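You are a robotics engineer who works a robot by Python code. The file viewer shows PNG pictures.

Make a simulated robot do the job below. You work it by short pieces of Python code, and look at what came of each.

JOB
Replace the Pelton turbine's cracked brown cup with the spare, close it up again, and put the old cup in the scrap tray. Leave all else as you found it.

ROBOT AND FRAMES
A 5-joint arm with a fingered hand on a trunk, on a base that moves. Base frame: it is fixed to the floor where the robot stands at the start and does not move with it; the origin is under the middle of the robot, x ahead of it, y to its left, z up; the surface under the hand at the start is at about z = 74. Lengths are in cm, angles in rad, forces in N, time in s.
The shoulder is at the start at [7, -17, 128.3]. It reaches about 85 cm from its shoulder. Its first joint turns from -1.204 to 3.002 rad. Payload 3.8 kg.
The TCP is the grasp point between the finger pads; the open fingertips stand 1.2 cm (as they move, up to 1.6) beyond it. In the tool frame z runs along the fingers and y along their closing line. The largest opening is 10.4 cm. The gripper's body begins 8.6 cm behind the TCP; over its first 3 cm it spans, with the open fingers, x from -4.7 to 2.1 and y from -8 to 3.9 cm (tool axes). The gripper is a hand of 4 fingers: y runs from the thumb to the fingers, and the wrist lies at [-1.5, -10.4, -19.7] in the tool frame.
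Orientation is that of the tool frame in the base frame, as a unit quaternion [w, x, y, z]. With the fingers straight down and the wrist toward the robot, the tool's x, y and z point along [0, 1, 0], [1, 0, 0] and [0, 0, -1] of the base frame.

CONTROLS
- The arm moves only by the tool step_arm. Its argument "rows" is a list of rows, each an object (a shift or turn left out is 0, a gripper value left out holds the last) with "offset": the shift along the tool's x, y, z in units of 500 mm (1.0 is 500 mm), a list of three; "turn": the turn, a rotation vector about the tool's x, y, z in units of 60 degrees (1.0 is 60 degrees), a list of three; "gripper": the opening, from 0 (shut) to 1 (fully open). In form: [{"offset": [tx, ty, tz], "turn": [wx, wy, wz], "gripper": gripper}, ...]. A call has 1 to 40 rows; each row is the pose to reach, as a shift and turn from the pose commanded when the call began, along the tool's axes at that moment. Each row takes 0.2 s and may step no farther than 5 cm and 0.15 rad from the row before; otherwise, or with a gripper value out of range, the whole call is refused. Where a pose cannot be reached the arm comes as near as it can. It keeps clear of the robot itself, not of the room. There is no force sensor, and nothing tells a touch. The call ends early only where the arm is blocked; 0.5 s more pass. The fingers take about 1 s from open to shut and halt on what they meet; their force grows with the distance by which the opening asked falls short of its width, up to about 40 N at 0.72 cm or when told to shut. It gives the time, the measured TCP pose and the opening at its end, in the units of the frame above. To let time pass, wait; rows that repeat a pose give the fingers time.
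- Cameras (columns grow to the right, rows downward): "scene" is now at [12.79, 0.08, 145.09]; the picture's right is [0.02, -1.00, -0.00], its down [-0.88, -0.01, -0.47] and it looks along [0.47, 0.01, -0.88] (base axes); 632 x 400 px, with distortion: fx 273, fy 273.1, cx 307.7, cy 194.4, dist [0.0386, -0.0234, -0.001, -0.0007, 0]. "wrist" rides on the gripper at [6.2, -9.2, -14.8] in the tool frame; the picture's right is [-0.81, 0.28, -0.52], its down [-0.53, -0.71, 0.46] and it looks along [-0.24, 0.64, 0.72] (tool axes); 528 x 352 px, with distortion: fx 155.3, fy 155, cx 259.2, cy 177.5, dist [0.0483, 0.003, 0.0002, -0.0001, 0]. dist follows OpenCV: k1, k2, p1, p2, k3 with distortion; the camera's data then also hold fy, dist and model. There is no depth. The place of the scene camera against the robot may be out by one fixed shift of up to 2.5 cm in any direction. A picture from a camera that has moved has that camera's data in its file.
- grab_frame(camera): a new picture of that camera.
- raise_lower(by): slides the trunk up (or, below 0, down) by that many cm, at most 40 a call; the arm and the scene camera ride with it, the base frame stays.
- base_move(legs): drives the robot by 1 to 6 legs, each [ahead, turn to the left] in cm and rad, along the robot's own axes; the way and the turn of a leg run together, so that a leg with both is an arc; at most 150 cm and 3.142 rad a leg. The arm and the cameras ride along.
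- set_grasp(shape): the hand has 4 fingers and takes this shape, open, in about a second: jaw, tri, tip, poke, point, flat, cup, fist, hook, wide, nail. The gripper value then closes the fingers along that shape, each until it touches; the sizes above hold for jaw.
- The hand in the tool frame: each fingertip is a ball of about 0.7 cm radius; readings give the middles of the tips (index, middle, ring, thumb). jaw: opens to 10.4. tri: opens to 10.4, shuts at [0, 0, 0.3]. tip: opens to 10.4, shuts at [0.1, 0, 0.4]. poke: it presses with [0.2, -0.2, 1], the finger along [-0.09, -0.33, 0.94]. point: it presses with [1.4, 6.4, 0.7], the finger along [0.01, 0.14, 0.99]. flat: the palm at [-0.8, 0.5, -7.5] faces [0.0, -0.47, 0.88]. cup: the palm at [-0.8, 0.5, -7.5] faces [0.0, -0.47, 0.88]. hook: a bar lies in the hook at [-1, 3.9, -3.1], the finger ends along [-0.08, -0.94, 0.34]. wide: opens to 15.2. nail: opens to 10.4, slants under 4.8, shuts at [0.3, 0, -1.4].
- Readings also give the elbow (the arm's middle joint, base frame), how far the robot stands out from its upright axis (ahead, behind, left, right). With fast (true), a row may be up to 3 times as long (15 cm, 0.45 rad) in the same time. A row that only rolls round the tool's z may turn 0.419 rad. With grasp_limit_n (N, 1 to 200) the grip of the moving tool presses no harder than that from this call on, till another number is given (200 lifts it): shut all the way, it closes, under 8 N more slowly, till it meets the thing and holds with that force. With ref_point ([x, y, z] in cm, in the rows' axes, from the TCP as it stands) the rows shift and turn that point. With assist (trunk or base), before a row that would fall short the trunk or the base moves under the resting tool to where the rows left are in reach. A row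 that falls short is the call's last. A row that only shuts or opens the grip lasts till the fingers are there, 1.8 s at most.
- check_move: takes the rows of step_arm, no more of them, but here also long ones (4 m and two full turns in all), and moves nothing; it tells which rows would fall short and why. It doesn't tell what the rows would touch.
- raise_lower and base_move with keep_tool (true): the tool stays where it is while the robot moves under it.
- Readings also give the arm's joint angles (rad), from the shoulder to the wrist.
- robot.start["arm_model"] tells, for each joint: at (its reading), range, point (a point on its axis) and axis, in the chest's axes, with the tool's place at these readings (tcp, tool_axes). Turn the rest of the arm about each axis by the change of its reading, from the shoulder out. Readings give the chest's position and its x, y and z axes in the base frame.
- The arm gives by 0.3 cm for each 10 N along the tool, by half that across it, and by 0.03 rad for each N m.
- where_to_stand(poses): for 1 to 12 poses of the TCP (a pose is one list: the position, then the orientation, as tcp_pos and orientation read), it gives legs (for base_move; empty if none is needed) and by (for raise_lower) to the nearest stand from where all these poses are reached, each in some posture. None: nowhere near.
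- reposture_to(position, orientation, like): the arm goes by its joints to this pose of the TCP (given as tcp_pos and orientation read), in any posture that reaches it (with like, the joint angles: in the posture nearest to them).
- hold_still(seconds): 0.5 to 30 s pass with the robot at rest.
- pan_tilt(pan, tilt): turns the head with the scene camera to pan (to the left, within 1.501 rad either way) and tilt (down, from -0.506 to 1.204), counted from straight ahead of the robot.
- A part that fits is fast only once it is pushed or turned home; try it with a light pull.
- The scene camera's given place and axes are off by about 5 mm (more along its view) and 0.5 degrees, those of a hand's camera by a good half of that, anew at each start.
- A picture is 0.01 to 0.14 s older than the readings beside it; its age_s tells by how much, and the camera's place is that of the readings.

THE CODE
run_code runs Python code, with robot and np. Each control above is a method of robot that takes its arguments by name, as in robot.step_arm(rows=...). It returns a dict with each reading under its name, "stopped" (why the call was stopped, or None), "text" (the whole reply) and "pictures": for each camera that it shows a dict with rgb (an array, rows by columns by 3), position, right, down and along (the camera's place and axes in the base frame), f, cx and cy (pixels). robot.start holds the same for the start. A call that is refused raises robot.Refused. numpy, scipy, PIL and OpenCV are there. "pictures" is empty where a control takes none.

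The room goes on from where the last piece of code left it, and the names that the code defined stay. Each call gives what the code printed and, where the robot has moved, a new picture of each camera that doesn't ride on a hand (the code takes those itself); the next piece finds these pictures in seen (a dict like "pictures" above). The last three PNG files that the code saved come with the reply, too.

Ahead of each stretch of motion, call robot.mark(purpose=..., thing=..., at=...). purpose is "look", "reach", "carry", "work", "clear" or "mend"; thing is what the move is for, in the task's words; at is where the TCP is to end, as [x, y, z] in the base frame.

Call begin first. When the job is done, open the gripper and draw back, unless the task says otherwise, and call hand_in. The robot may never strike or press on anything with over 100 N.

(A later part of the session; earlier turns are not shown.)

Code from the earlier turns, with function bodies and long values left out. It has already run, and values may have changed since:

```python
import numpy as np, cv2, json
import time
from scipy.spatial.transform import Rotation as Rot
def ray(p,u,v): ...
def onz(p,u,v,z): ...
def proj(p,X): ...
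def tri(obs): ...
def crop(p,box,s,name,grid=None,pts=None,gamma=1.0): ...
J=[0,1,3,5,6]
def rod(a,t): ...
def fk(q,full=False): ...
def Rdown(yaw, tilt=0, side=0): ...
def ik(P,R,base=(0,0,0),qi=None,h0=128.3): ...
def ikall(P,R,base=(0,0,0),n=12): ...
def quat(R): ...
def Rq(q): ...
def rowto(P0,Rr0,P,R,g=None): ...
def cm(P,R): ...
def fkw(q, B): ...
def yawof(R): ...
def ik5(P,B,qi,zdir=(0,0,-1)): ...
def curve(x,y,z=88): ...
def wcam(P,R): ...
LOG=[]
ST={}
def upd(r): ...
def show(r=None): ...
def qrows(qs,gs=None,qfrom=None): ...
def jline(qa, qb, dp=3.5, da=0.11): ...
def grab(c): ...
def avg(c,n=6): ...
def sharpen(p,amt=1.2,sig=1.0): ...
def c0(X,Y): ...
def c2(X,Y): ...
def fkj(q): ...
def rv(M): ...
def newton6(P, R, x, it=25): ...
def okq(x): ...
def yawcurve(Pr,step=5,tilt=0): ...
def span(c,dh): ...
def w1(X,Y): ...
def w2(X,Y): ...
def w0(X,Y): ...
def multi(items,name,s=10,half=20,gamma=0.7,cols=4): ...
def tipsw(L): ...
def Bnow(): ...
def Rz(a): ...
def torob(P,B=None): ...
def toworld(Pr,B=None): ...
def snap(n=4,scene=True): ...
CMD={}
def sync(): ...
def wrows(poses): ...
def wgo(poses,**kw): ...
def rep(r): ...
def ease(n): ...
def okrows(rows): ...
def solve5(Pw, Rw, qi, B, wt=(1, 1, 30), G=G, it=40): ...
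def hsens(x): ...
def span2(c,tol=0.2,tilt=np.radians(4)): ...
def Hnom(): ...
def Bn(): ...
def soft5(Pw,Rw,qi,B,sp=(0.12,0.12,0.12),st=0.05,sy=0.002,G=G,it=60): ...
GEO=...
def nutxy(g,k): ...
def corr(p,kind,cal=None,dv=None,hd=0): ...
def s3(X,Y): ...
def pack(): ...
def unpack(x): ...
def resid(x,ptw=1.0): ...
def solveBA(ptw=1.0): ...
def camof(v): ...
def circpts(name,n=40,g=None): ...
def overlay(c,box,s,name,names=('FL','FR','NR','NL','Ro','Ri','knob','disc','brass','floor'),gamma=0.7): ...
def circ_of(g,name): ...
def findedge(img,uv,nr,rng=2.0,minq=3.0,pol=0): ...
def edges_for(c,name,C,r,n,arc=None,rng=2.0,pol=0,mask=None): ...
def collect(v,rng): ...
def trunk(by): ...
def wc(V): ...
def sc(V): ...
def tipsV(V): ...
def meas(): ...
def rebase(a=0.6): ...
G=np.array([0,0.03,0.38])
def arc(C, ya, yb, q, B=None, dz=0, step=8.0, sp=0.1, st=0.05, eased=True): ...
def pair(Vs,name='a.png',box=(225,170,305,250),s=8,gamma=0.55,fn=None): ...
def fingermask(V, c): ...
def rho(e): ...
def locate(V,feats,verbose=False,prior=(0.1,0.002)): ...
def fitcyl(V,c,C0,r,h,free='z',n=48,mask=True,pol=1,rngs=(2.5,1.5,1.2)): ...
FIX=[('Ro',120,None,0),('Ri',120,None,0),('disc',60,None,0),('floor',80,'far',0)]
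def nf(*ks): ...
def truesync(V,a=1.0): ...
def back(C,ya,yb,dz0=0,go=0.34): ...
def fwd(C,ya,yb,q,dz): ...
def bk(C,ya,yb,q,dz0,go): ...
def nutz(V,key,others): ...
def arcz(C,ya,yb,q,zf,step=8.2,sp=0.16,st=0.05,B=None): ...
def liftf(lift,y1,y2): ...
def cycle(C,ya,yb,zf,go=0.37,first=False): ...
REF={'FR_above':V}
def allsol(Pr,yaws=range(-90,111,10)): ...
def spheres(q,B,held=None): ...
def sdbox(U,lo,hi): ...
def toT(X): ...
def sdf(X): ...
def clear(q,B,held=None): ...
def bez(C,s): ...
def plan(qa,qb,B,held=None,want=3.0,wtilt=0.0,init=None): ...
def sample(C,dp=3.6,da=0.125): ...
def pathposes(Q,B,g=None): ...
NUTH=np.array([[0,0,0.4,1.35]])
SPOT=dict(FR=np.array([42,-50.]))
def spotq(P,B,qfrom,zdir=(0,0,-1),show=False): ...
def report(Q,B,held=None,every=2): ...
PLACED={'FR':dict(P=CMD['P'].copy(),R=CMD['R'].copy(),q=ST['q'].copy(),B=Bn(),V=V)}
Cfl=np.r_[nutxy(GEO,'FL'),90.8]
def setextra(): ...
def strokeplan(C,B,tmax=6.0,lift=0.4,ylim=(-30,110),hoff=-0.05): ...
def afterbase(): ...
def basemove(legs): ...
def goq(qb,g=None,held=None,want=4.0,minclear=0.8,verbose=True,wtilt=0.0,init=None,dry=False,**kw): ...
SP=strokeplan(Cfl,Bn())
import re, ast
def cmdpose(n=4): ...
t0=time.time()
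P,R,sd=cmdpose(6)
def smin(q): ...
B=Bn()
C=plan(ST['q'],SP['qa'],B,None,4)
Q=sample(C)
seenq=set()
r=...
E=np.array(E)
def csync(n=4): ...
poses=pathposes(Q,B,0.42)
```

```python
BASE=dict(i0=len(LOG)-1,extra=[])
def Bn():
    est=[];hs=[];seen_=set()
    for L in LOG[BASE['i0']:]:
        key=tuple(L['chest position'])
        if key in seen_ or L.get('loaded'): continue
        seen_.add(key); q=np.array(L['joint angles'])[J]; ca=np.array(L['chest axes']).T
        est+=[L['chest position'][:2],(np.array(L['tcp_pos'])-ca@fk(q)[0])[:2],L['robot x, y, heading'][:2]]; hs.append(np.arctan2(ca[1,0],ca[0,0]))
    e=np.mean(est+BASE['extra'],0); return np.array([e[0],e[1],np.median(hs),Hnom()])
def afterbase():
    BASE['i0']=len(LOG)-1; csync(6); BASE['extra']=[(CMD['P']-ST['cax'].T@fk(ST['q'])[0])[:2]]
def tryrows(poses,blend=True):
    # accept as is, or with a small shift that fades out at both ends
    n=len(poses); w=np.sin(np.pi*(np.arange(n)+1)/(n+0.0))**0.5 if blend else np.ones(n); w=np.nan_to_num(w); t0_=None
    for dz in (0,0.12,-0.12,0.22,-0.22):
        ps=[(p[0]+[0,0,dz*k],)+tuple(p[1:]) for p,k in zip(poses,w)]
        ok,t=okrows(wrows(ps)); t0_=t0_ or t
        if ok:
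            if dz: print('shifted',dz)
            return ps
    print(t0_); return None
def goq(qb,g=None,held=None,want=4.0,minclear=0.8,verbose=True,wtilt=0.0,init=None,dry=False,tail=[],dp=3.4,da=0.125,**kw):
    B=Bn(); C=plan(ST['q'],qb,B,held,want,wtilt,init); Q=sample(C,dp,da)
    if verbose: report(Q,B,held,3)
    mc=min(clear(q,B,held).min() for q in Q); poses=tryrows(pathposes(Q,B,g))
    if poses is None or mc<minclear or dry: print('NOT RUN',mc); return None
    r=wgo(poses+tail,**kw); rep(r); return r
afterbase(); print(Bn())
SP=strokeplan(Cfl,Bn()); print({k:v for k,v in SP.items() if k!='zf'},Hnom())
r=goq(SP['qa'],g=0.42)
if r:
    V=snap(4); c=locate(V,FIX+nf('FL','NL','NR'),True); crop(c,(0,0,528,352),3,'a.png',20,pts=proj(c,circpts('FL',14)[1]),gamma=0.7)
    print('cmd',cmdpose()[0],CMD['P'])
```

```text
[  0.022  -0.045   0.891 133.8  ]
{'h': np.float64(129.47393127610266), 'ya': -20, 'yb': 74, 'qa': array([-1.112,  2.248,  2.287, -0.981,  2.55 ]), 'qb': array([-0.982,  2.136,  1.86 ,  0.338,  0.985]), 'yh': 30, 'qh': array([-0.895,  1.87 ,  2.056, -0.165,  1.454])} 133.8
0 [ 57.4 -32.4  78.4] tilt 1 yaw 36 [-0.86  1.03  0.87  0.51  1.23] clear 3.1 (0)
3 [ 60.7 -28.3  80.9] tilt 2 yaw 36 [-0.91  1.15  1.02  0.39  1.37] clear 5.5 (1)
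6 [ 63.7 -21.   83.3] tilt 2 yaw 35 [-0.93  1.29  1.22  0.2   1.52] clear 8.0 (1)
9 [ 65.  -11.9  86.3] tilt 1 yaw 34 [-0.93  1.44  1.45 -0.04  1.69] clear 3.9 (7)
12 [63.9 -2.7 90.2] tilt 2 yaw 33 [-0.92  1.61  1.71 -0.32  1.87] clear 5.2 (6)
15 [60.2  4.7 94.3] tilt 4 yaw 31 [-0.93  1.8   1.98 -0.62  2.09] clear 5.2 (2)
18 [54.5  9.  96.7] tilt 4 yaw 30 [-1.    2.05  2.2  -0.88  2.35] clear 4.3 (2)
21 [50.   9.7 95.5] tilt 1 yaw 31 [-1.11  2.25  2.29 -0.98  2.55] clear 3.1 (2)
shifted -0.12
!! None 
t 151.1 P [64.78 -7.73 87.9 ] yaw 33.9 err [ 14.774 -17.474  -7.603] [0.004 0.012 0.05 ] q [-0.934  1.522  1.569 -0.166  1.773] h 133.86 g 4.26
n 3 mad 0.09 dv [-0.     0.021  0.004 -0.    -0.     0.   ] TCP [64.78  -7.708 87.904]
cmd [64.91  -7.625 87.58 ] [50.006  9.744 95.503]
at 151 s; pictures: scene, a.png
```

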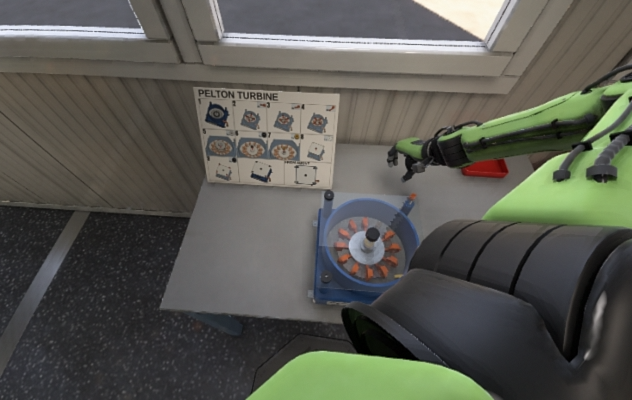

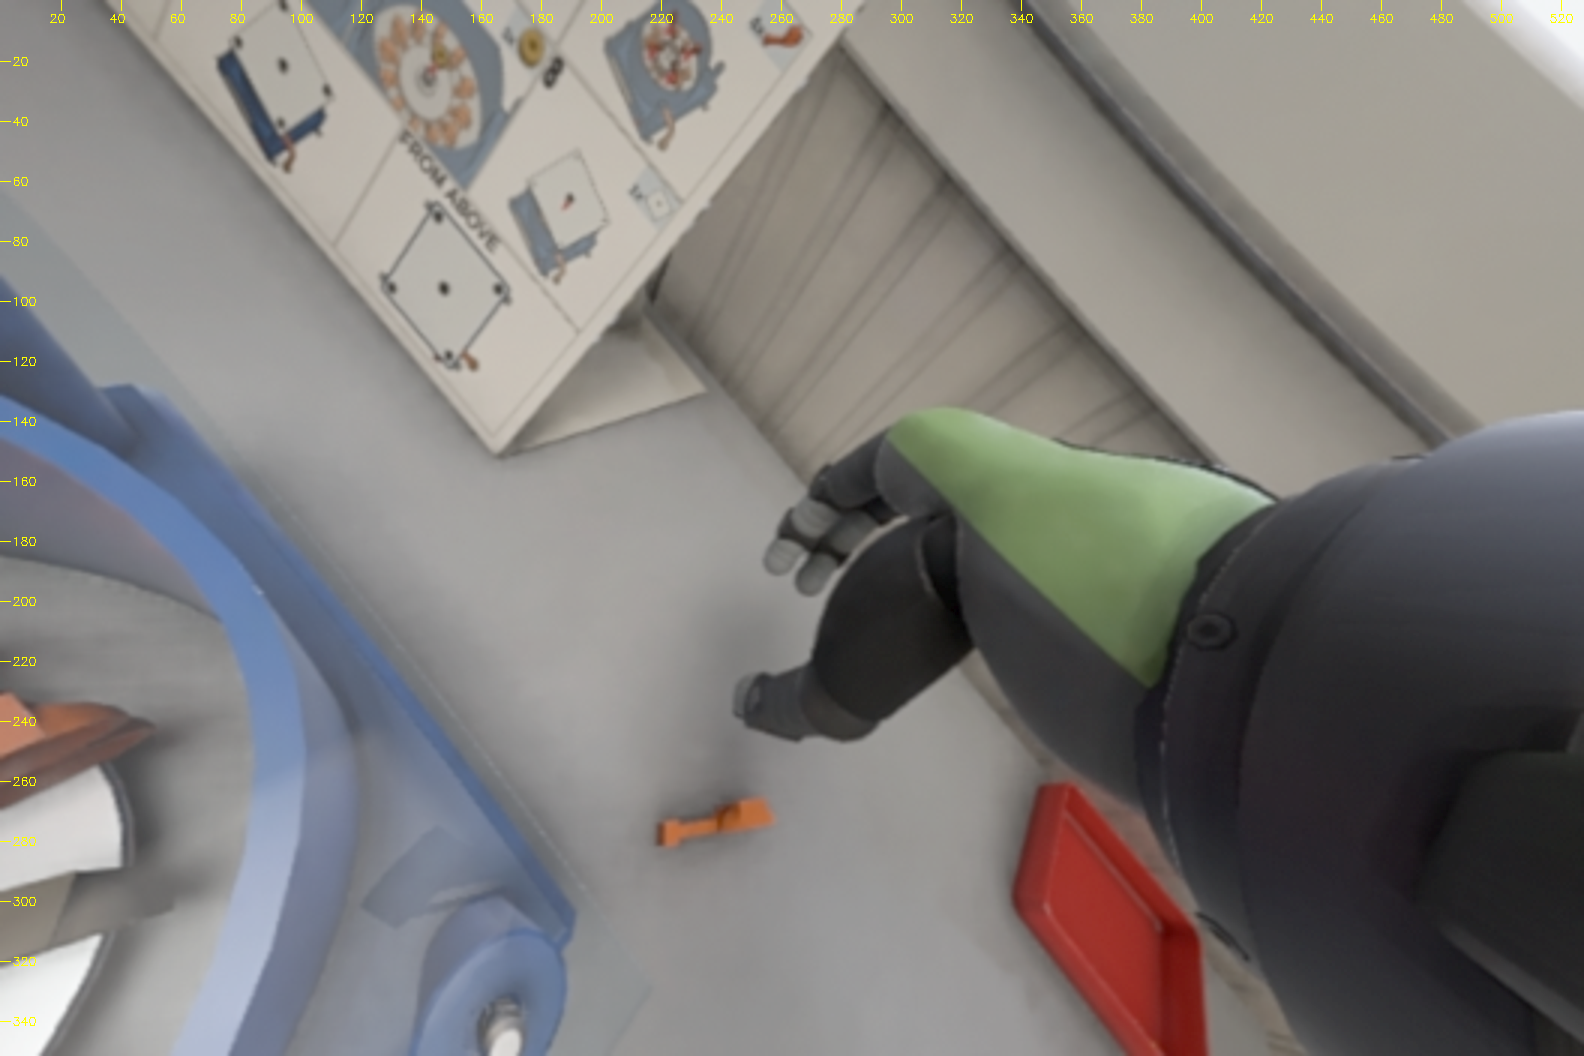

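```python
print(ST['r']['text']); Vmid=V
csync(6); print(CMD['P'],ST['P'],fkw(ST['q'],Bnow())[0],Bn())
B=Bn(); C=plan(ST['q'],SP['qa'],B,None,4); Q=sample(C,3.4,0.125); poses=pathposes(Q,B)
def bad(poses):
    t=robot.check_move(rows=wrows(poses))['text']
    m=re.search(r'would fall short: row ([\d, ]+)',t); return [int(k) for k in m.group(1).replace(',',' ').split()] if m else []
for dz in np.arange(-0.6,0.41,0.1):
    print(round(dz,1),len(poses),bad([(p[0]+[0,0,dz],p[1]) for p in poses]))
for q in Q: print(q,hsens(np.r_[q,0]))
```

```text
clock: 151.1
tcp_pos: [64.78, -7.73, 87.9]
orientation: [-0.007, 0.47, 0.882, 0.004]
gripper_width: 4.26
shape: tri
fingertips: [[0.83, 2.83, 0.39], [-0.88, 2.8, 0.44], [-2.51, -0.75, -5.54], [0.0, -2.98, 0.31]]
joint angles: [-0.934, 1.522, 0.0, 1.569, 0.0, -0.166, 1.773]
elbow: [44.13, -25.97, 130.6]
out of reach, approached as far as the arm can: row 12 (row 12: the arm can't take that pose from this posture; short by 2.3 cm and 0.017 rad)
joints allow a turn about the tool's z of: [0.175, 0.0]
trunk travel left (down, up): [-79.0, 15.0]
robot x, y, heading: [-0.05, -0.05, 0.889]
stands out: [40.8, 27.2, 30.9, 60.6]
chest position: [-0.01, -0.02, 133.86]
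chest axes: [[0.6294, 0.7771, -0.0003], [-0.7771, 0.6294, 0.0], [0.0002, 0.0003, 1.0]]
head pan, tilt: [-0.651, 1.0]
[64.905 -7.622 87.576] [64.78 -7.73 87.9 ] [64.749 -7.815 87.962] [  0.008  -0.024   0.89  133.8  ]
-0.6 11 [3, 4, 5, 6, 7, 8]
-0.5 11 [3, 5, 7]
-0.4 11 []
-0.3 11 []
-0.2 11 []
-0.1 11 []
-0.0 11 [1, 2]
0.1 11 [1, 2, 4]
0.2 11 [1, 2, 3, 4, 5]
0.3 11 [1, 2, 3, 4, 5, 6]
0.4 11 [1, 2, 3, 4, 5, 6, 7, 8, 9]
[-0.953  1.565  1.614 -0.215  1.819] [-0.712  0.076  1.    -0.048 -4.078  0.315]
[-0.967  1.615  1.673 -0.28   1.875] [-0.676  0.003  1.     1.653 -1.013  0.653]
[-0.974  1.669  1.743 -0.354  1.936] [-0.637 -0.077  1.     3.274  2.52   0.829]
[-0.974  1.725  1.82  -0.436  2.001] [-0.589 -0.16   1.     4.664  6.521  0.802]
[-0.971  1.784  1.903 -0.524  2.07 ] [-0.528 -0.239  1.     5.669 11.031  0.489]
[-0.967  1.847  1.989 -0.616  2.144] [-0.444 -0.306  1.     6.081 16.089 -0.282]
[-0.967  1.919  2.077 -0.711  2.225] [-0.329 -0.349  1.     5.579 21.733 -1.81 ]
[-0.98   2.002  2.161 -0.807  2.315] [-0.173 -0.348  1.     3.597 28.04  -4.604]
[-1.016  2.101  2.234 -0.895  2.415] [ 0.029 -0.28   1.    -0.812 35.001 -9.285]
[-1.07   2.192  2.274 -0.954  2.501] [  0.226  -0.159   1.     -7.25   41.346 -14.853]
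[-1.112  2.248  2.287 -0.981  2.55 ] [  0.352  -0.057   1.    -12.73   45.523 -18.886]
at 151 s; pictures: scene
```

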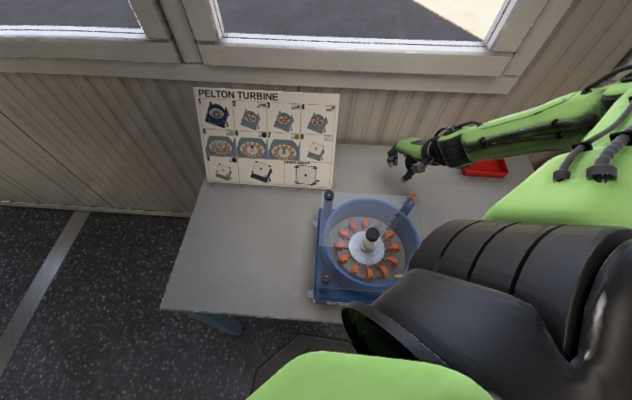

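```python
print([(round(dz,2),not bad([(CMD['P']+[0,0,dz],CMD['R'])])) for dz in np.arange(-0.6,0.71,0.1)])
q,P,R,e=soft5(CMD['P']+CMD['R']@G,CMD['R'],ST['q'],Bn(),sp=(1,1,1),st=0.001,sy=0.001,G=G); print('nearest on my surface',q,e)
q,P,R,e=soft5(ST['P']+ST['R']@G,ST['R'],ST['q'],Bn(),sp=(1,1,1),st=0.001,sy=0.001,G=G); print('reading to surface',q,e)
print(rv(CMD['R']@ST['R'].T))
print(robot.check_move(rows=[dict(offset=[0,0,0])])['text'],tipsw(LOG[-1]))
```

```text
[(np.float64(-0.6), False), (np.float64(-0.5), False), (np.float64(-0.4), False), (np.float64(-0.3), False), (np.float64(-0.2), True), (np.float64(-0.1), True), (np.float64(-0.0), True), (np.float64(0.1), True), (np.float64(0.2), True), (np.float64(0.3), True), (np.float64(0.4), True), (np.float64(0.5), False), (np.float64(0.6), False), (np.float64(0.7), False)]
nearest on my surface [-0.928  1.514  1.568 -0.162  1.766] [-0.169 -0.146  0.291]
reading to surface [-0.935  1.525  1.569 -0.164  1.775] [-0.017 -0.015  0.03 ]
[ 0.006 -0.002 -0.002]
every row is in reach
fingertips at the last pose, as now bent (base frame): [[66.8, -5.3, 87.2], [67.8, -6.8, 87.2], [65.7, -10.3, 93.0], [62.4, -9.3, 87.3]] [[ 66.663  -5.458  87.525]
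 [ 67.591  -6.893  87.447]
 [ 65.605 -10.307  93.398]
 [ 62.304  -9.388  87.589]]
at 151 s; pictures: scene
```

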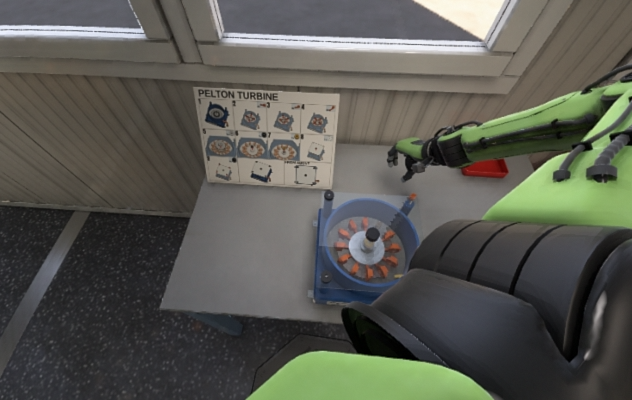

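```python
def centre(poses,verbose=True):
    dzs=np.array([-0.6,-0.45,-0.3,-0.15,0,0.15,0.3,0.45,0.6]); n=len(poses); OK=np.ones((len(dzs),n),bool)
    for i,dz in enumerate(dzs):
        for k in bad([(p[0]+[0,0,dz],p[1]) for p in poses]): OK[i,k-1]=False
    c=np.array([0.5*(dzs[OK[:,k]].min()+dzs[OK[:,k]].max()) if OK[:,k].any() else np.nan for k in range(n)])
    w=OK.sum(0)
    if np.isnan(c).any(): print('rows with no window',np.where(np.isnan(c))[0]+1); return None
    cs=np.convolve(np.r_[c[0],c,c[-1]],[.25,.5,.25],'valid')
    if verbose: print('centre',cs.round(2),'width',w)
    ps=[(p[0]+[0,0,k],)+tuple(p[1:]) for p,k in zip(poses,cs)]
    ok,t=okrows(wrows(ps))
    if not ok: print(t); return None
    return ps
def wgo(poses,**kw):
    r=upd(robot.step_arm(rows=wrows(poses),**kw))
    CMD['P']=np.array(poses[-1][0],float); CMD['R']=poses[-1][1].copy(); r['short']=bool(r['stopped'] or 'short' in r['text'])
    if r['short']:
        print('!!',r['stopped'],[l for l in r['text'].split('\n') if 'short' in l or 'block' in l]); csync()
    r['e']=ST['P']-CMD['P']; r['er']=rv(ST['R']@CMD['R'].T)
    return r
def goq(qb,g=None,held=None,want=4.0,minclear=0.8,verbose=True,wtilt=0.0,init=None,dry=False,dp=3.2,da=0.12,**kw):
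    B=Bn(); C=plan(ST['q'],qb,B,held,want,wtilt,init); Q=sample(C,dp,da)
    if verbose: report(Q,B,held,3)
    mc=min(clear(q,B,held).min() for q in Q); poses=centre(pathposes(Q,B,g))
    if poses is None or mc<minclear or dry: print('NOT RUN',mc); return None
    r=wgo(poses,**kw); rep(r); return r
r=goq(SP['qa'],g=0.42)
if r and not r['short']:
    V=snap(4); c=locate(V,FIX+nf('FL','NL','NR'),True); crop(c,(0,0,528,352),3,'a.png',20,pts=proj(c,circpts('FL',14)[1]),gamma=0.7)
    print('cmd',cmdpose()[0],CMD['P'],'fk',fkw(ST['q'],Bnow())[0])
```

```text
0 [64.3 -6.6 88.3] tilt 1 yaw 33 [-0.95  1.56  1.61 -0.22  1.82] clear 4.5 (6)
3 [61.8 -0.1 90.9] tilt 1 yaw 32 [-0.97  1.72  1.82 -0.44  2.  ] clear 4.4 (6)
6 [57.3  7.  95.1] tilt 4 yaw 31 [-0.97  1.92  2.08 -0.71  2.23] clear 4.4 (2)
9 [51.1  9.9 96.2] tilt 2 yaw 31 [-1.07  2.19  2.27 -0.95  2.5 ] clear 3.6 (2)
10 [50.   9.7 95.5] tilt 1 yaw 31 [-1.11  2.25  2.29 -0.98  2.55] clear 3.1 (2)
centre [-0.38 -0.34 -0.26 -0.21 -0.17 -0.13 -0.09 -0.09 -0.11 -0.07 -0.02] width [4 4 4 4 5 5 6 6 7 8 9]
t 153.8 P [49.98  9.58 95.42] yaw 31.0 err [-0.016 -0.165 -0.065] [-0.001 -0.003  0.   ] q [-1.108  2.234  2.292 -0.986  2.534] h 133.90 g 4.26
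n 123 mad 0.07 dv [-0.03  -0.008 -0.002  0.     0.001 -0.   ] TCP [49.968  9.57  95.431]
cmd [50.003  9.738 95.488] [49.996  9.745 95.485] fk [49.991  9.47  95.668]
at 154 s; pictures: scene, a.png
```

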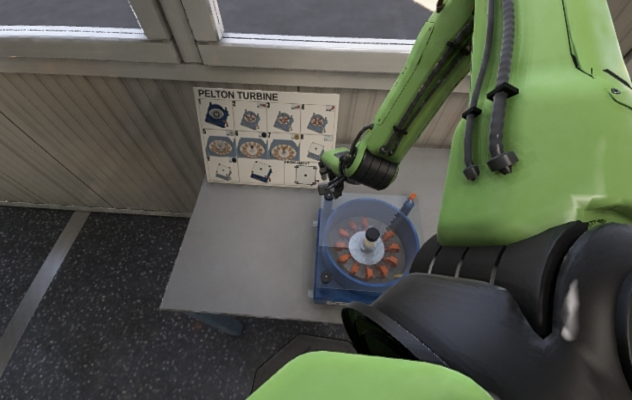

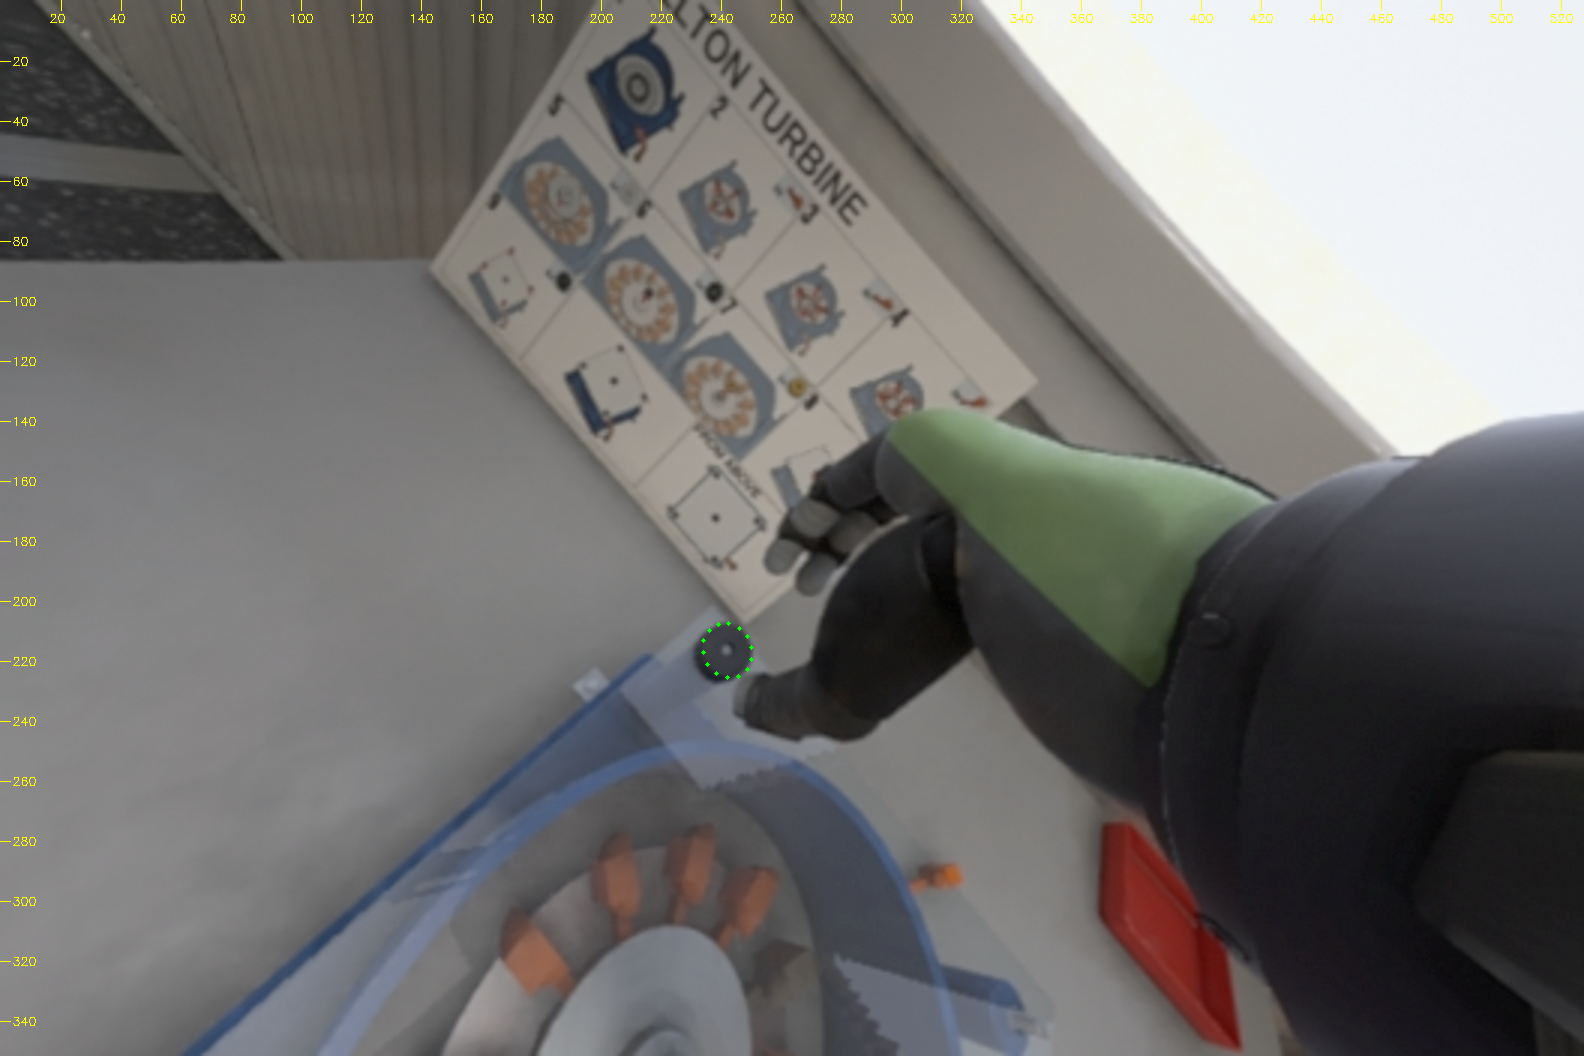

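```python
def run(poses,**kw):
    ok,t=okrows(wrows(poses))
    if not ok:
        print('recentre:',t[:110]); poses=centre(poses)
        if poses is None: return None
    return wgo(poses,**kw)
def unscrew(key,C,SP,nmax,state,others,r_=None,h_=None,force=15,go=0.37):
    for k in range(nmax):
        first=state['tot']==0
        poses,A=cycle(C,SP['ya'],SP['yb'],SP['zf'],go=go,first=first)
        r=run(poses,grasp_limit_n=25 if first else force)
        if r is None: return 'refused'
        state['tot']+=SP['yb']-SP['ya']; LOG[-1]['loaded']=True
        V=snap(3,scene=False); state['V'].append(V)
        try:
            c=locate(V,state.get('fix',FIX)+nf(*others)); z=fitcyl(V,c,np.r_[C[:2],state['z']],r_ or GEO['rn'],h_ or GEO['hn'],'z')
        except Exception as ex: print(ex); z=(np.r_[C[:2],state['z']],0,0)
        jump=z[0][2]-state['z']; state['z']=z[0][2]
        print('%4d t%.0f err'%(state['tot'],ST['t']),r['e'].round(2),'eyaw %.3f'%r['er'][2],'nut z %.2f n%d'%(z[0][2],z[1]),'g',ST['g'],'tipsy',ST['tips'][[0,1,3],1])
        if r['short']: return 'short'
        if state['tot']>=1080 or (jump>0.25 and not first): return 'check'
    return 'more'
r=trunk(SP['h']-Hnom()); rep(r)
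V=snap(3,scene=False); c=locate(V,FIX+nf('FL'),True); print(fitcyl(V,c,circ_of(GEO,'FL')[0],GEO['rn'],GEO['hn'],'xy'),Hnom())
robot.mark(purpose='work',thing='far left thumb nut: unscrew',at=[50.0,9.8,91.2])
US=dict(tot=0,z=91.3,V=[])
print(unscrew('FL',Cfl,SP,3,US,('NL','NR')))
pair([V]+US['V'][-3:],box=(240,190,276,226),s=10)
```

```text
t 154.9 P [50.14  9.5  91.15] yaw 31.0 err [ 0.144 -0.245 -0.009] [ 0.001 -0.004  0.   ] q [-1.107  2.234  2.293 -0.986  2.534] h 129.33 g 4.26
n 83 mad 0.1 dv [-0.045 -0.014 -0.06   0.     0.001 -0.001] TCP [50.109  9.491 91.101]
(array([50.048,  9.771, 91.244]), 40, np.float64(0.42)) 129.39999999999998
!! None ["out of reach, approached as far as the arm can: row 10 (row 10: the arm can't take that pose from this posture; short by 0.2 cm and 0.14 rad)"]
  94 t158 err [ 0.21 -0.06  0.05] eyaw 0.001 nut z 91.28 n9 g 1.23 tipsy [ 1.67  1.01 -1.66]
short
at 158 s; pictures: scene, a.png
```

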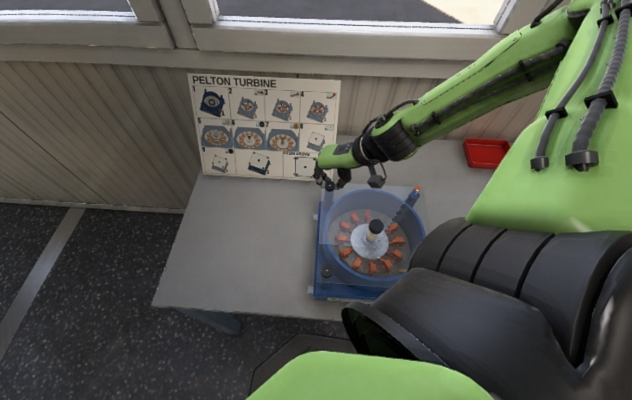

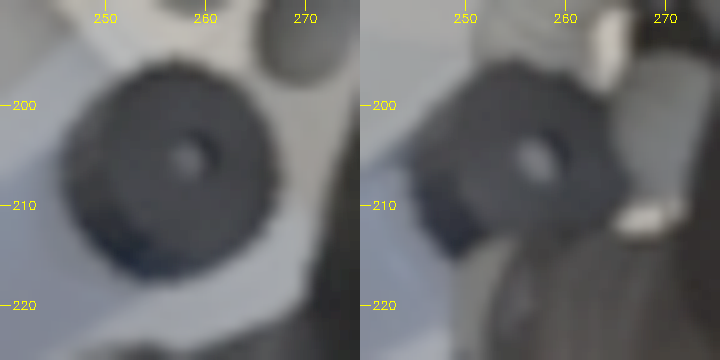

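```python
B=Bn(); print(B,'yaw now',np.degrees(yawof(ST['R'])-B[2]),np.degrees(yawof(CMD['R'])-B[2]),CMD['P'],ST['P'],ST['chest'],ST['tips'])
ynow=np.degrees(yawof(CMD['R'])-B[2])
A=arcz(Cfl,ynow,74,ST['q'],SP['zf'])
A2=arcz(Cfl,74,-20,A[-1]['q'],SP['zf'])
for a in A+A2: print(round(a['yaw']),a['P'],a['e'],a['tilt'].round(1))
ps=centre([(a['P'],a['R']) for a in A+A2])
```

```text
[  0.009  -0.026   0.89  129.4  ] yaw now 27.06309242350631 27.000629532983417 [50.108  9.724 90.98 ] [50.32  9.66 91.03] [  0.14  -0.03 129.42] [[ 0.81  1.67  0.35]
 [-0.96  1.01  0.38]
 [-2.47 -0.48 -6.63]
 [-0.09 -1.66  0.32]]
32 [50.029  9.731 91.18 ] [ 0.006  0.057 -0.06 ] [ 0.5 -0.1  0. ]
38 [50.036  9.732 91.234] [ 0.004  0.023 -0.024] [0.3 0.4 0. ]
46 [50.034  9.736 91.361] [-0.003 -0.015  0.016] [-0.3 -0.5 -0. ]
55 [50.029  9.741 91.495] [-0.01  -0.042  0.044] [-1.  -1.9 -0. ]
63 [50.024  9.747 91.581] [-0.015 -0.06   0.061] [-1.6 -3.3 -0. ]
69 [50.018  9.752 91.581] [-0.018 -0.071  0.072] [-2.1 -4.6 -0. ]
74 [50.016  9.755 91.581] [-0.019 -0.075  0.075] [-2.3 -5.3 -0. ]
70 [50.018  9.752 91.581] [-0.018 -0.072  0.073] [-2.1 -4.7 -0. ]
65 [50.022  9.749 91.581] [-0.016 -0.064  0.066] [-1.7 -3.8 -0. ]
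58 [50.027  9.744 91.555] [-0.012 -0.05   0.052] [-1.2 -2.5 -0. ]
51 [50.032  9.739 91.44 ] [-0.007 -0.033  0.034] [-0.7 -1.3 -0. ]
44 [50.036  9.734 91.316] [-0.001 -0.003  0.003] [-0.  -0.1 -0. ]
35 [50.034  9.731 91.186] [ 0.005  0.035 -0.037] [0.4 0.3 0. ]
27 [50.023  9.733 91.18 ] [ 0.002  0.042 -0.044] [ 0.3 -0.7 -0. ]
19 [50.026  9.737 91.18 ] [ 0.    -0.013  0.015] [-0.1  0.5  0. ]
10 [50.033  9.745 91.181] [ 0.004 -0.034  0.04 ] [-1.1  2.   0. ]
3 [50.032  9.754 91.181] [ 0.006 -0.025  0.036] [-2.1  2.5  0. ]
-4 [50.027  9.758 91.181] [ 0.006 -0.011  0.024] [-2.4  2.  -0. ]
-11 [50.019  9.756 91.181] [ 0.003 -0.003  0.012] [-1.8  1.2 -0. ]
-16 [50.011  9.751 91.18 ] [0.001 0.    0.003] [-0.6  0.3 -0. ]
-20 [50.006  9.744 91.18 ] [-0.001 -0.001 -0.003] [ 0.7 -0.3  0. ]
centre [-0.26 -0.15 -0.04  0.    0.    0.02  0.06  0.09  0.09  0.04 -0.02 -0.08 -0.15 -0.19 -0.13 -0.04  0.    0.02  0.08  0.13  0.15] width [5 5 5 5 5 5 6 6 5 5 5 4 5 4 5 5 5 5 6 7 7]
at 158 s; pictures: scene
```

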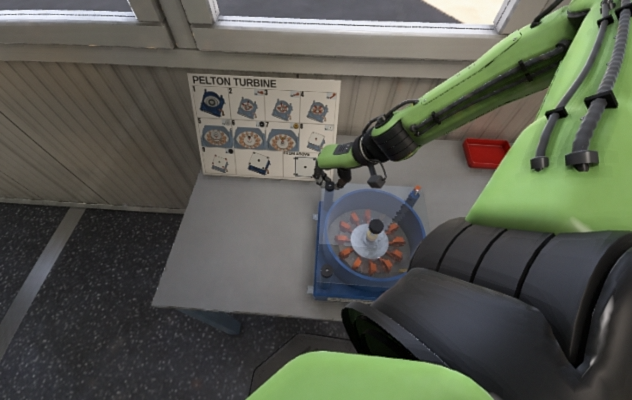

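```python
r=wgo([p+(0.0,) for p in ps[:len(A)]],grasp_limit_n=25); rep(r); LOG[-1]['loaded']=True; print(ST['tips'][[0,1,3]])
DH=-0.15
_Bn=Bn
def Bn():
    B=_Bn(); B[3]+=DH; return B
if not r['short']:
    r=wgo([(CMD['P'],CMD['R'],0.37)]); r=trunk(0.33); csync(); rep(r); print(Bn())
    poses,A=cycle(Cfl,SP['ya'],SP['yb'],SP['zf']); centre(poses)
```

```text
t 160.0 P [50.37  9.81 91.52] yaw 124.7 err [ 0.354  0.055 -0.117] [-0.005 -0.004 -0.003] q [-0.981  2.135  1.854  0.339  0.984] h 129.47 g 1.1
[[ 1.01  1.8   0.47]
 [-0.66  1.38  0.55]
 [-0.39 -1.3   0.13]]
t 162.0 P [49.94  9.75 92.08] yaw 125.0 err [-0.076 -0.005  0.113] [-0.002 -0.     0.002] q [-0.981  2.138  1.861  0.34   0.986] h 129.73 g 3.92
[  0.016  -0.03    0.89  129.65 ]
centre [0.06 0.17 0.21 0.17 0.15 0.15 0.15 0.15 0.15 0.15 0.15 0.13 0.11 0.13 0.15 0.15 0.13 0.09 0.09 0.11 0.11 0.13 0.15 0.13 0.09 0.09 0.13 0.15 0.15 0.15] width [5 6 6 5 5 5 5 5 5 5 5 5 6 7 7 7 7 8 6 5 4 5 5 5 4 4 5 5 5 5]
at 162 s; pictures: scene
```

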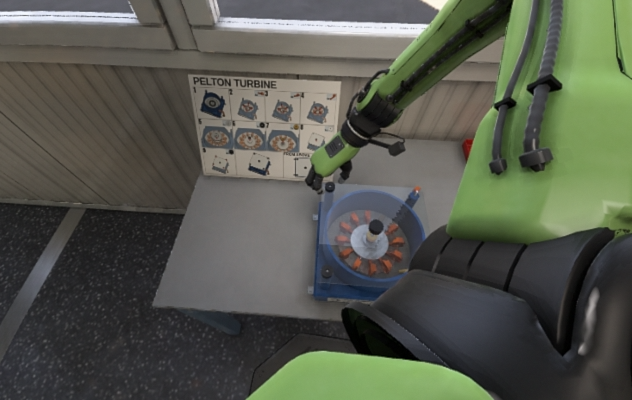

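```python
DH=-0.05; t0=time.time()
SP['yb']=72
print(unscrew('FL',Cfl,SP,6,US,('NL','NR')),time.time()-t0)
pair(US['V'][-4:],box=(240,190,276,226),s=10)
```

```text
186 t170 err [ 0.17 -0.06 -0.01] eyaw 0.001 nut z 91.30 n12 g 1.67 tipsy [ 1.65  1.57 -1.56]
 278 t178 err [ 0.07 -0.05 -0.15] eyaw 0.001 nut z 91.29 n10 g 1.75 tipsy [ 1.63  1.62 -1.56]
 370 t187 err [ 0.07 -0.02  0.07] eyaw 0.001 nut z 91.33 n12 g 1.23 tipsy [ 1.51  1.54 -1.81]
 462 t195 err [ 0.17 -0.16 -0.16] eyaw 0.003 nut z 91.37 n11 g 1.63 tipsy [ 1.75  1.78 -1.53]
 554 t204 err [ 0.06 -0.17 -0.18] eyaw -0.001 nut z 91.37 n9 g 1.68 tipsy [ 1.58  1.78 -1.58]
 646 t212 err [ 0.03  0.05 -0.05] eyaw -0.000 nut z 91.40 n9 g 1.57 tipsy [ 1.58  1.63 -1.63]
more 92.79336166381836
at 212 s; pictures: scene, a.png
```

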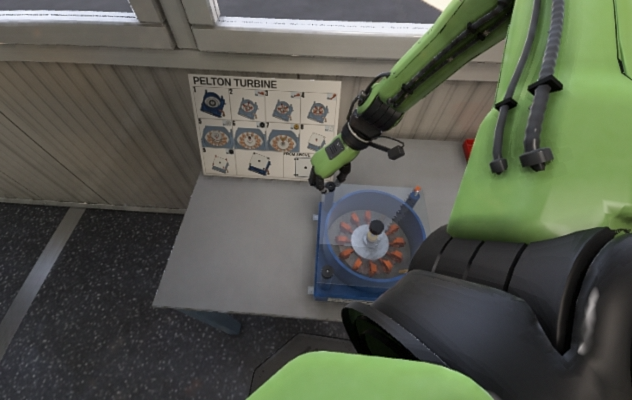

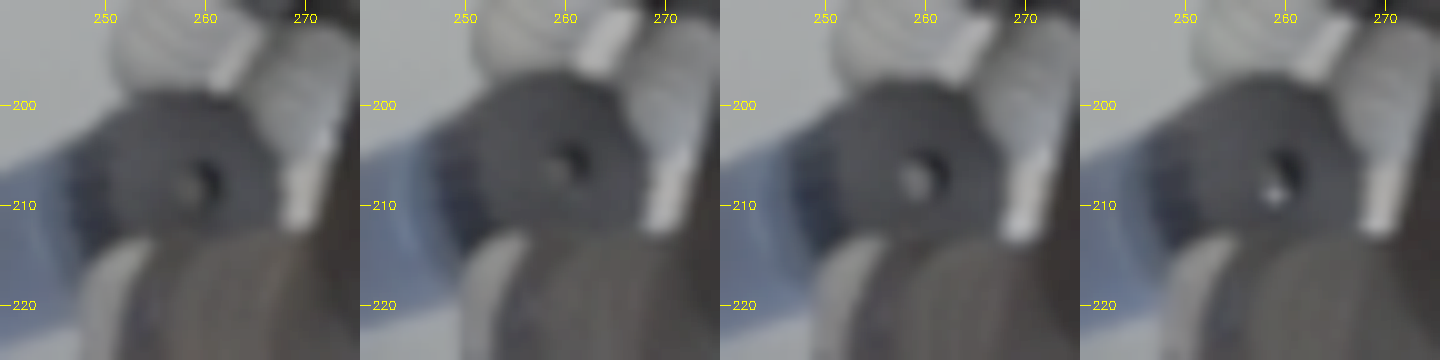

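```python
print(unscrew('FL',Cfl,SP,6,US,('NL','NR')))
pair(US['V'][-4:],box=(240,190,276,226),s=10)
```

```text
738 t221 err [-0.02  0.01 -0.05] eyaw -0.005 nut z 91.43 n10 g 1.62 tipsy [ 1.58  1.69 -1.63]
 830 t229 err [ 0.07 -0.16 -0.15] eyaw 0.003 nut z 91.49 n8 g 1.77 tipsy [ 1.55  1.73 -1.59]
 922 t238 err [ 0.03 -0.12 -0.12] eyaw -0.001 nut z 91.54 n7 g 1.78 tipsy [ 1.55  1.69 -1.58]
1014 t246 err [ 0.06 -0.13 -0.1 ] eyaw 0.006 nut z 91.56 n9 g 1.79 tipsy [ 1.71  1.6  -1.63]
1106 t255 err [-0.07 -0.14  0.08] eyaw 0.001 nut z 91.82 n6 g 1.85 tipsy [ 1.53  1.52 -1.54]
check
at 255 s; pictures: scene, a.png
```

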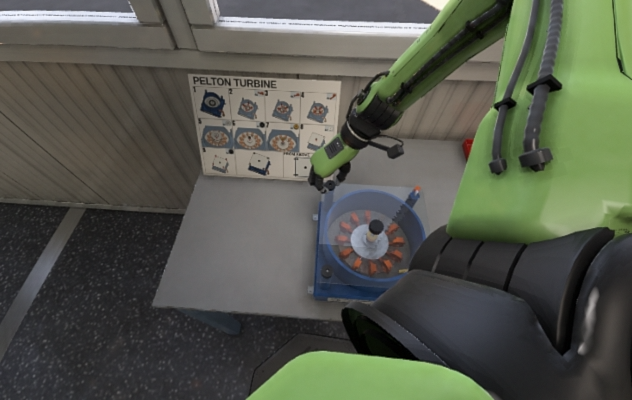

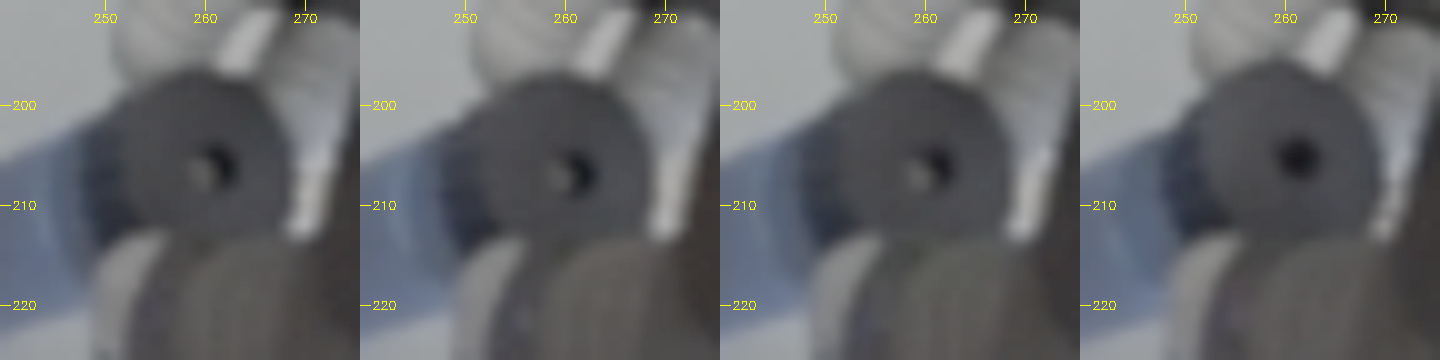

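```python
SPOT.update(FL=np.array([47,-43.5]),NL=np.array([37.5,-36.]),NR=np.array([38.5,-43.5]))
def mark(purpose,thing,at): robot.mark(purpose=purpose,thing=thing,at=[round(float(k),1) for k in at])
mark('carry','far left thumb nut, to the table',np.r_[SPOT['FL'],75.3])
r=trunk(3.2); rep(r); csync()
V=snap(4,scene=False); REF['FL_above']=V; crop(wc(V),(215,180,295,250),10,'a.png',10,gamma=0.6)
S=spotq(np.r_[SPOT['FL'],75.2+2.2],Bn(),ST['q'],show=True)
r=goq(S[0],held=NUTH,dry=True)
```

```text
t 255.9 P [50.04  9.72 94.87] yaw 122.8 err [ 0.03 -0.04  0.09] [-0.     0.002 -0.001] q [-0.983  2.136  1.88   0.291  1.011] h 132.84 g 1.87
  sol [-0.816  0.851  0.399  0.988  1.027] yaw(robot) -13
0 [50.6  9.6 95.2] tilt 5 yaw 121 [-0.97  2.1   1.85  0.33  1.02] clear 2.2 (14)
3 [54.   8.  96.2] tilt 4 yaw 113 [-0.91  1.94  1.72  0.49  1.04] clear 3.9 (0)
6 [58.2  3.  95.3] tilt 10 yaw 101 [-0.87  1.72  1.52  0.66  1.06] clear 5.6 (14)
9 [60.7 -4.4 92.4] tilt 13 yaw 89 [-0.87  1.53  1.32  0.78  1.07] clear 4.9 (2)
12 [ 61.3 -12.8  88.9] tilt 12 yaw 78 [-0.88  1.38  1.13  0.85  1.07] clear 3.8 (14)
15 [ 60.  -21.5  85.6] tilt 10 yaw 68 [-0.89  1.24  0.96  0.9   1.07] clear 5.9 (3)
18 [ 57.4 -29.6  82.9] tilt 7 yaw 58 [-0.89  1.12  0.79  0.93  1.06] clear 7.1 (14)
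21 [ 53.8 -36.3  80.8] tilt 3 yaw 50 [-0.88  1.01  0.64  0.95  1.04] clear 5.0 (14)
24 [ 50.  -41.1  78.9] tilt 1 yaw 43 [-0.85  0.92  0.5   0.97  1.03] clear 3.1 (14)
27 [ 47.  -43.5  77.4] tilt 0 yaw 38 [-0.82  0.85  0.4   0.99  1.03] clear 1.6 (14)
centre [-0.17 -0.17 -0.15 -0.19 -0.22 -0.19 -0.13 -0.09 -0.06 -0.09 -0.17 -0.19 -0.21 -0.21 -0.19 -0.19 -0.19 -0.21 -0.21 -0.17 -0.15 -0.15 -0.15 -0.15 -0.15 -0.15
 -0.15 -0.15] width [5 6 6 6 6 6 6 5 7 6 6 7 6 6 7 6 7 6 6 7 7 7 7 7 7 7 7 7]
NOT RUN 1.6000000000044081
at 256 s; pictures: scene, a.png
```

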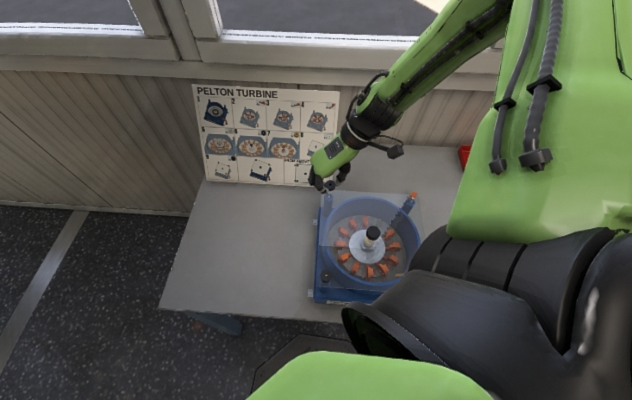

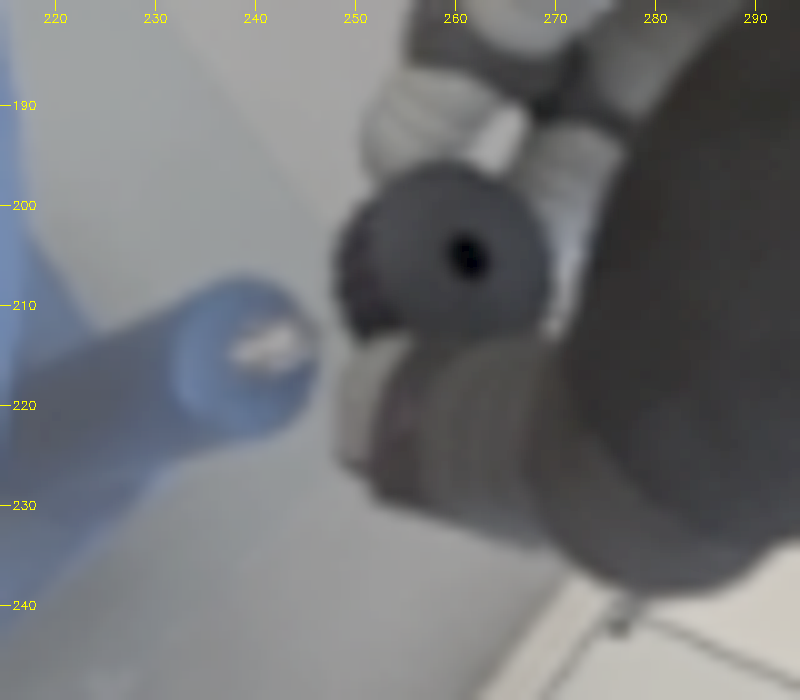

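```python
def setdown(key,ztcp,go=0.42,r_=None,h_=None,ztop=75.55,pol=1):
    zt=0.5*(meas()[0][2]+CMD['P'][2])
    r=trunk(ztcp-zt); rep(r); Vb=snap(3,scene=False)
    mark('clear',key+' part',CMD['P']+[0,0,3])
    r=wgo([(CMD['P'],CMD['R'],go)]); rep(r); V=snap(4,scene=False); c=wc(V)
    f=fitcyl(V,c,np.r_[ST['P'][:2],ztop],r_ or GEO['rn'],h_ or GEO['hn'],'xy',pol=pol); print(f)
    PLACED[key]=dict(P=CMD['P'].copy(),R=CMD['R'].copy(),q=ST['q'].copy(),B=Bn(),V=V,C=f[0]); setextra()
    pair([Vb,V],box=(225,175,295,245),s=10,gamma=0.7)
r=goq(S[0],held=NUTH,verbose=False)
if r and not r['short']: setdown('FL',75.1)
```

```text
centre [-0.17 -0.17 -0.15 -0.19 -0.22 -0.19 -0.13 -0.09 -0.06 -0.09 -0.17 -0.19 -0.21 -0.21 -0.19 -0.19 -0.19 -0.21 -0.21 -0.17 -0.15 -0.15 -0.15 -0.15 -0.15 -0.15
 -0.15 -0.15] width [5 6 6 6 6 6 6 5 7 6 6 7 6 6 7 6 7 6 6 7 7 7 7 7 7 7 7 7]
t 262.0 P [ 47.09 -43.46  77.18] yaw 37.8 err [ 0.09  0.04 -0.07] [ 0.003 -0.004 -0.001] q [-0.81   0.848  0.394  0.99   1.023] h 132.91 g 1.85
t 262.8 P [ 47.13 -43.51  75.19] yaw 37.8 err [ 0.13  -0.01   0.071] [-0.003 -0.005 -0.001] q [-0.812  0.848  0.394  0.986  1.023] h 130.93 g 1.83
t 264.5 P [ 47.04 -43.49  75.08] yaw 37.7 err [ 0.04   0.01  -0.039] [-0.002 -0.004 -0.003] q [-0.812  0.846  0.398  0.984  1.021] h 130.92 g 3.86
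(array([ 47.584, -43.06 ,  75.55 ]), 11, np.float64(0.11))
at 265 s; pictures: scene, a.png
```

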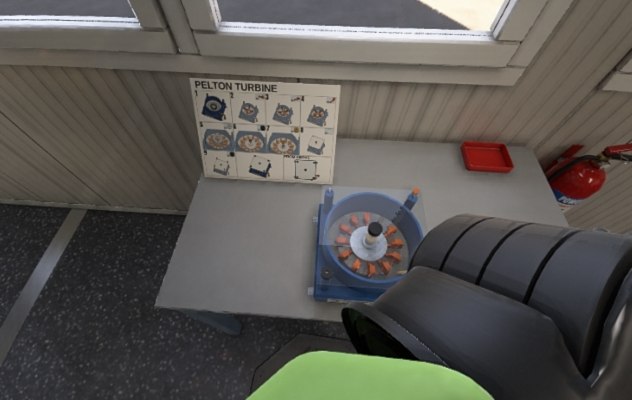

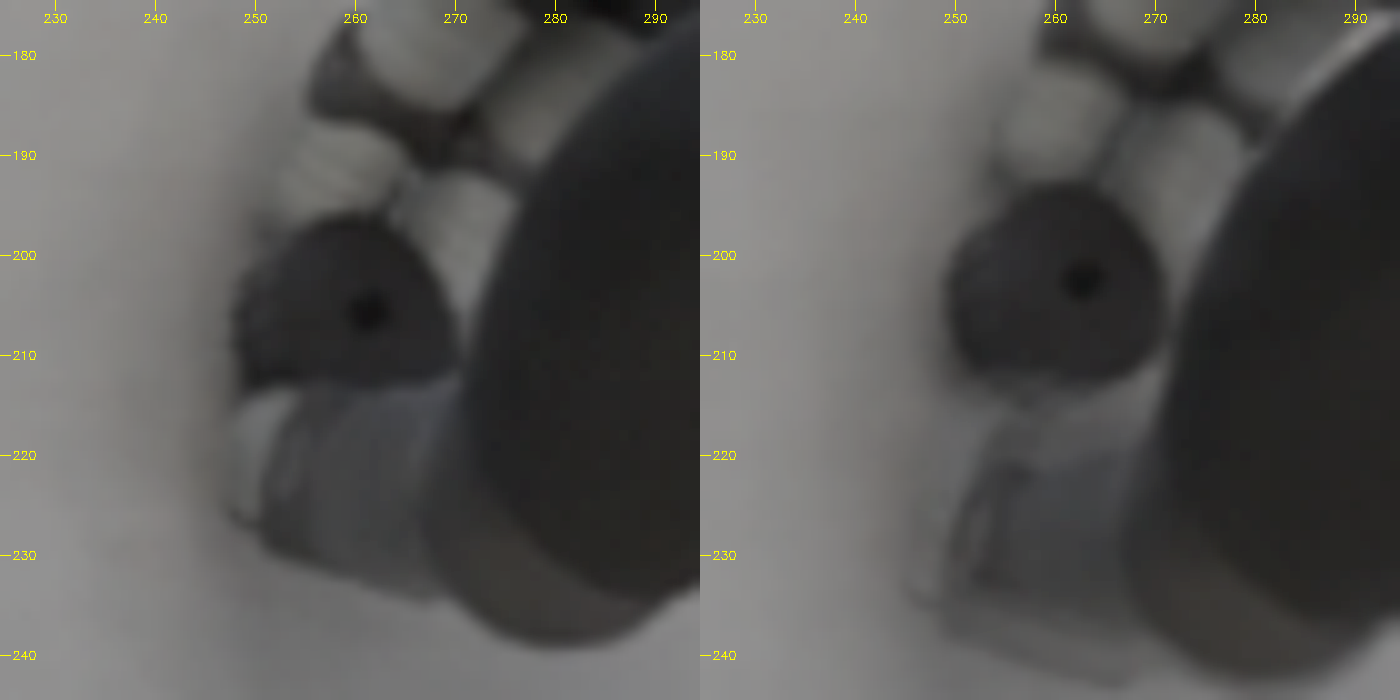

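```python
Va=snap(4,scene=False)
r=trunk(2.6); rep(r); print(ST['tips'])
V=snap(4,scene=False); f=fitcyl(V,wc(V),[47.5,-43.1,75.55],GEO['rn'],GEO['hn'],'xy'); print(f); PLACED['FL']['C']=f[0]; setextra()
pair([Va,V],box=(225,175,295,245),s=10,gamma=0.7)
Cnl=np.r_[nutxy(GEO,'NL'),90.8]; Cnr=np.r_[nutxy(GEO,'NR'),90.8]
for d in (19,23):
    b=-d*np.array([np.cos(0.89),np.sin(0.89)])
    for C_,off in ((Cnl,38),(Cnl,41),(Cnr,38),(Cnr,41)):
        hd=np.arctan2(*(C_[:2]-b)[::-1])+np.radians(off); sp_=strokeplan(C_,[b[0],b[1],hd,0]); print(d,np.degrees(hd).round(1),torob(C_,[b[0],b[1],hd,0]),sp_['h'].round(1),sp_['ya'],sp_['yb'])
```

```text
t 265.8 P [ 46.99 -43.56  77.74] yaw 37.8 err [-0.01  -0.06   0.021] [ 0.003 -0.004 -0.001] q [-0.812  0.848  0.391  0.993  1.023] h 133.28 g 4.48
[[ 0.87  2.87  0.44]
 [-0.89  2.87  0.43]
 [-2.46 -0.68 -5.51]
 [-0.01 -2.95  0.36]]
(array([ 47.48 , -43.106,  75.55 ]), 43, np.float64(0.19))
19 65.0 [ 36.57  -28.572  90.8  ] 128.9 14 102
19 68.0 [ 35.025 -30.447  90.8  ] 131.2 12 104
19 38.5 [ 35.309 -27.587  90.8  ] 129.2 21 103
19 41.5 [ 33.817 -29.397  90.8  ] 131.5 13 103
23 66.9 [ 39.471 -30.838  90.8  ] 128.1 -23 75
23 69.9 [ 37.803 -32.862  90.8  ] 130.5 -14 80
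23 42.3 [ 37.396 -29.217  90.8  ] 128.7 -12 102
23 45.3 [ 35.815 -31.134  90.8  ] 131.1 11 105
at 266 s; pictures: scene, a.png
```

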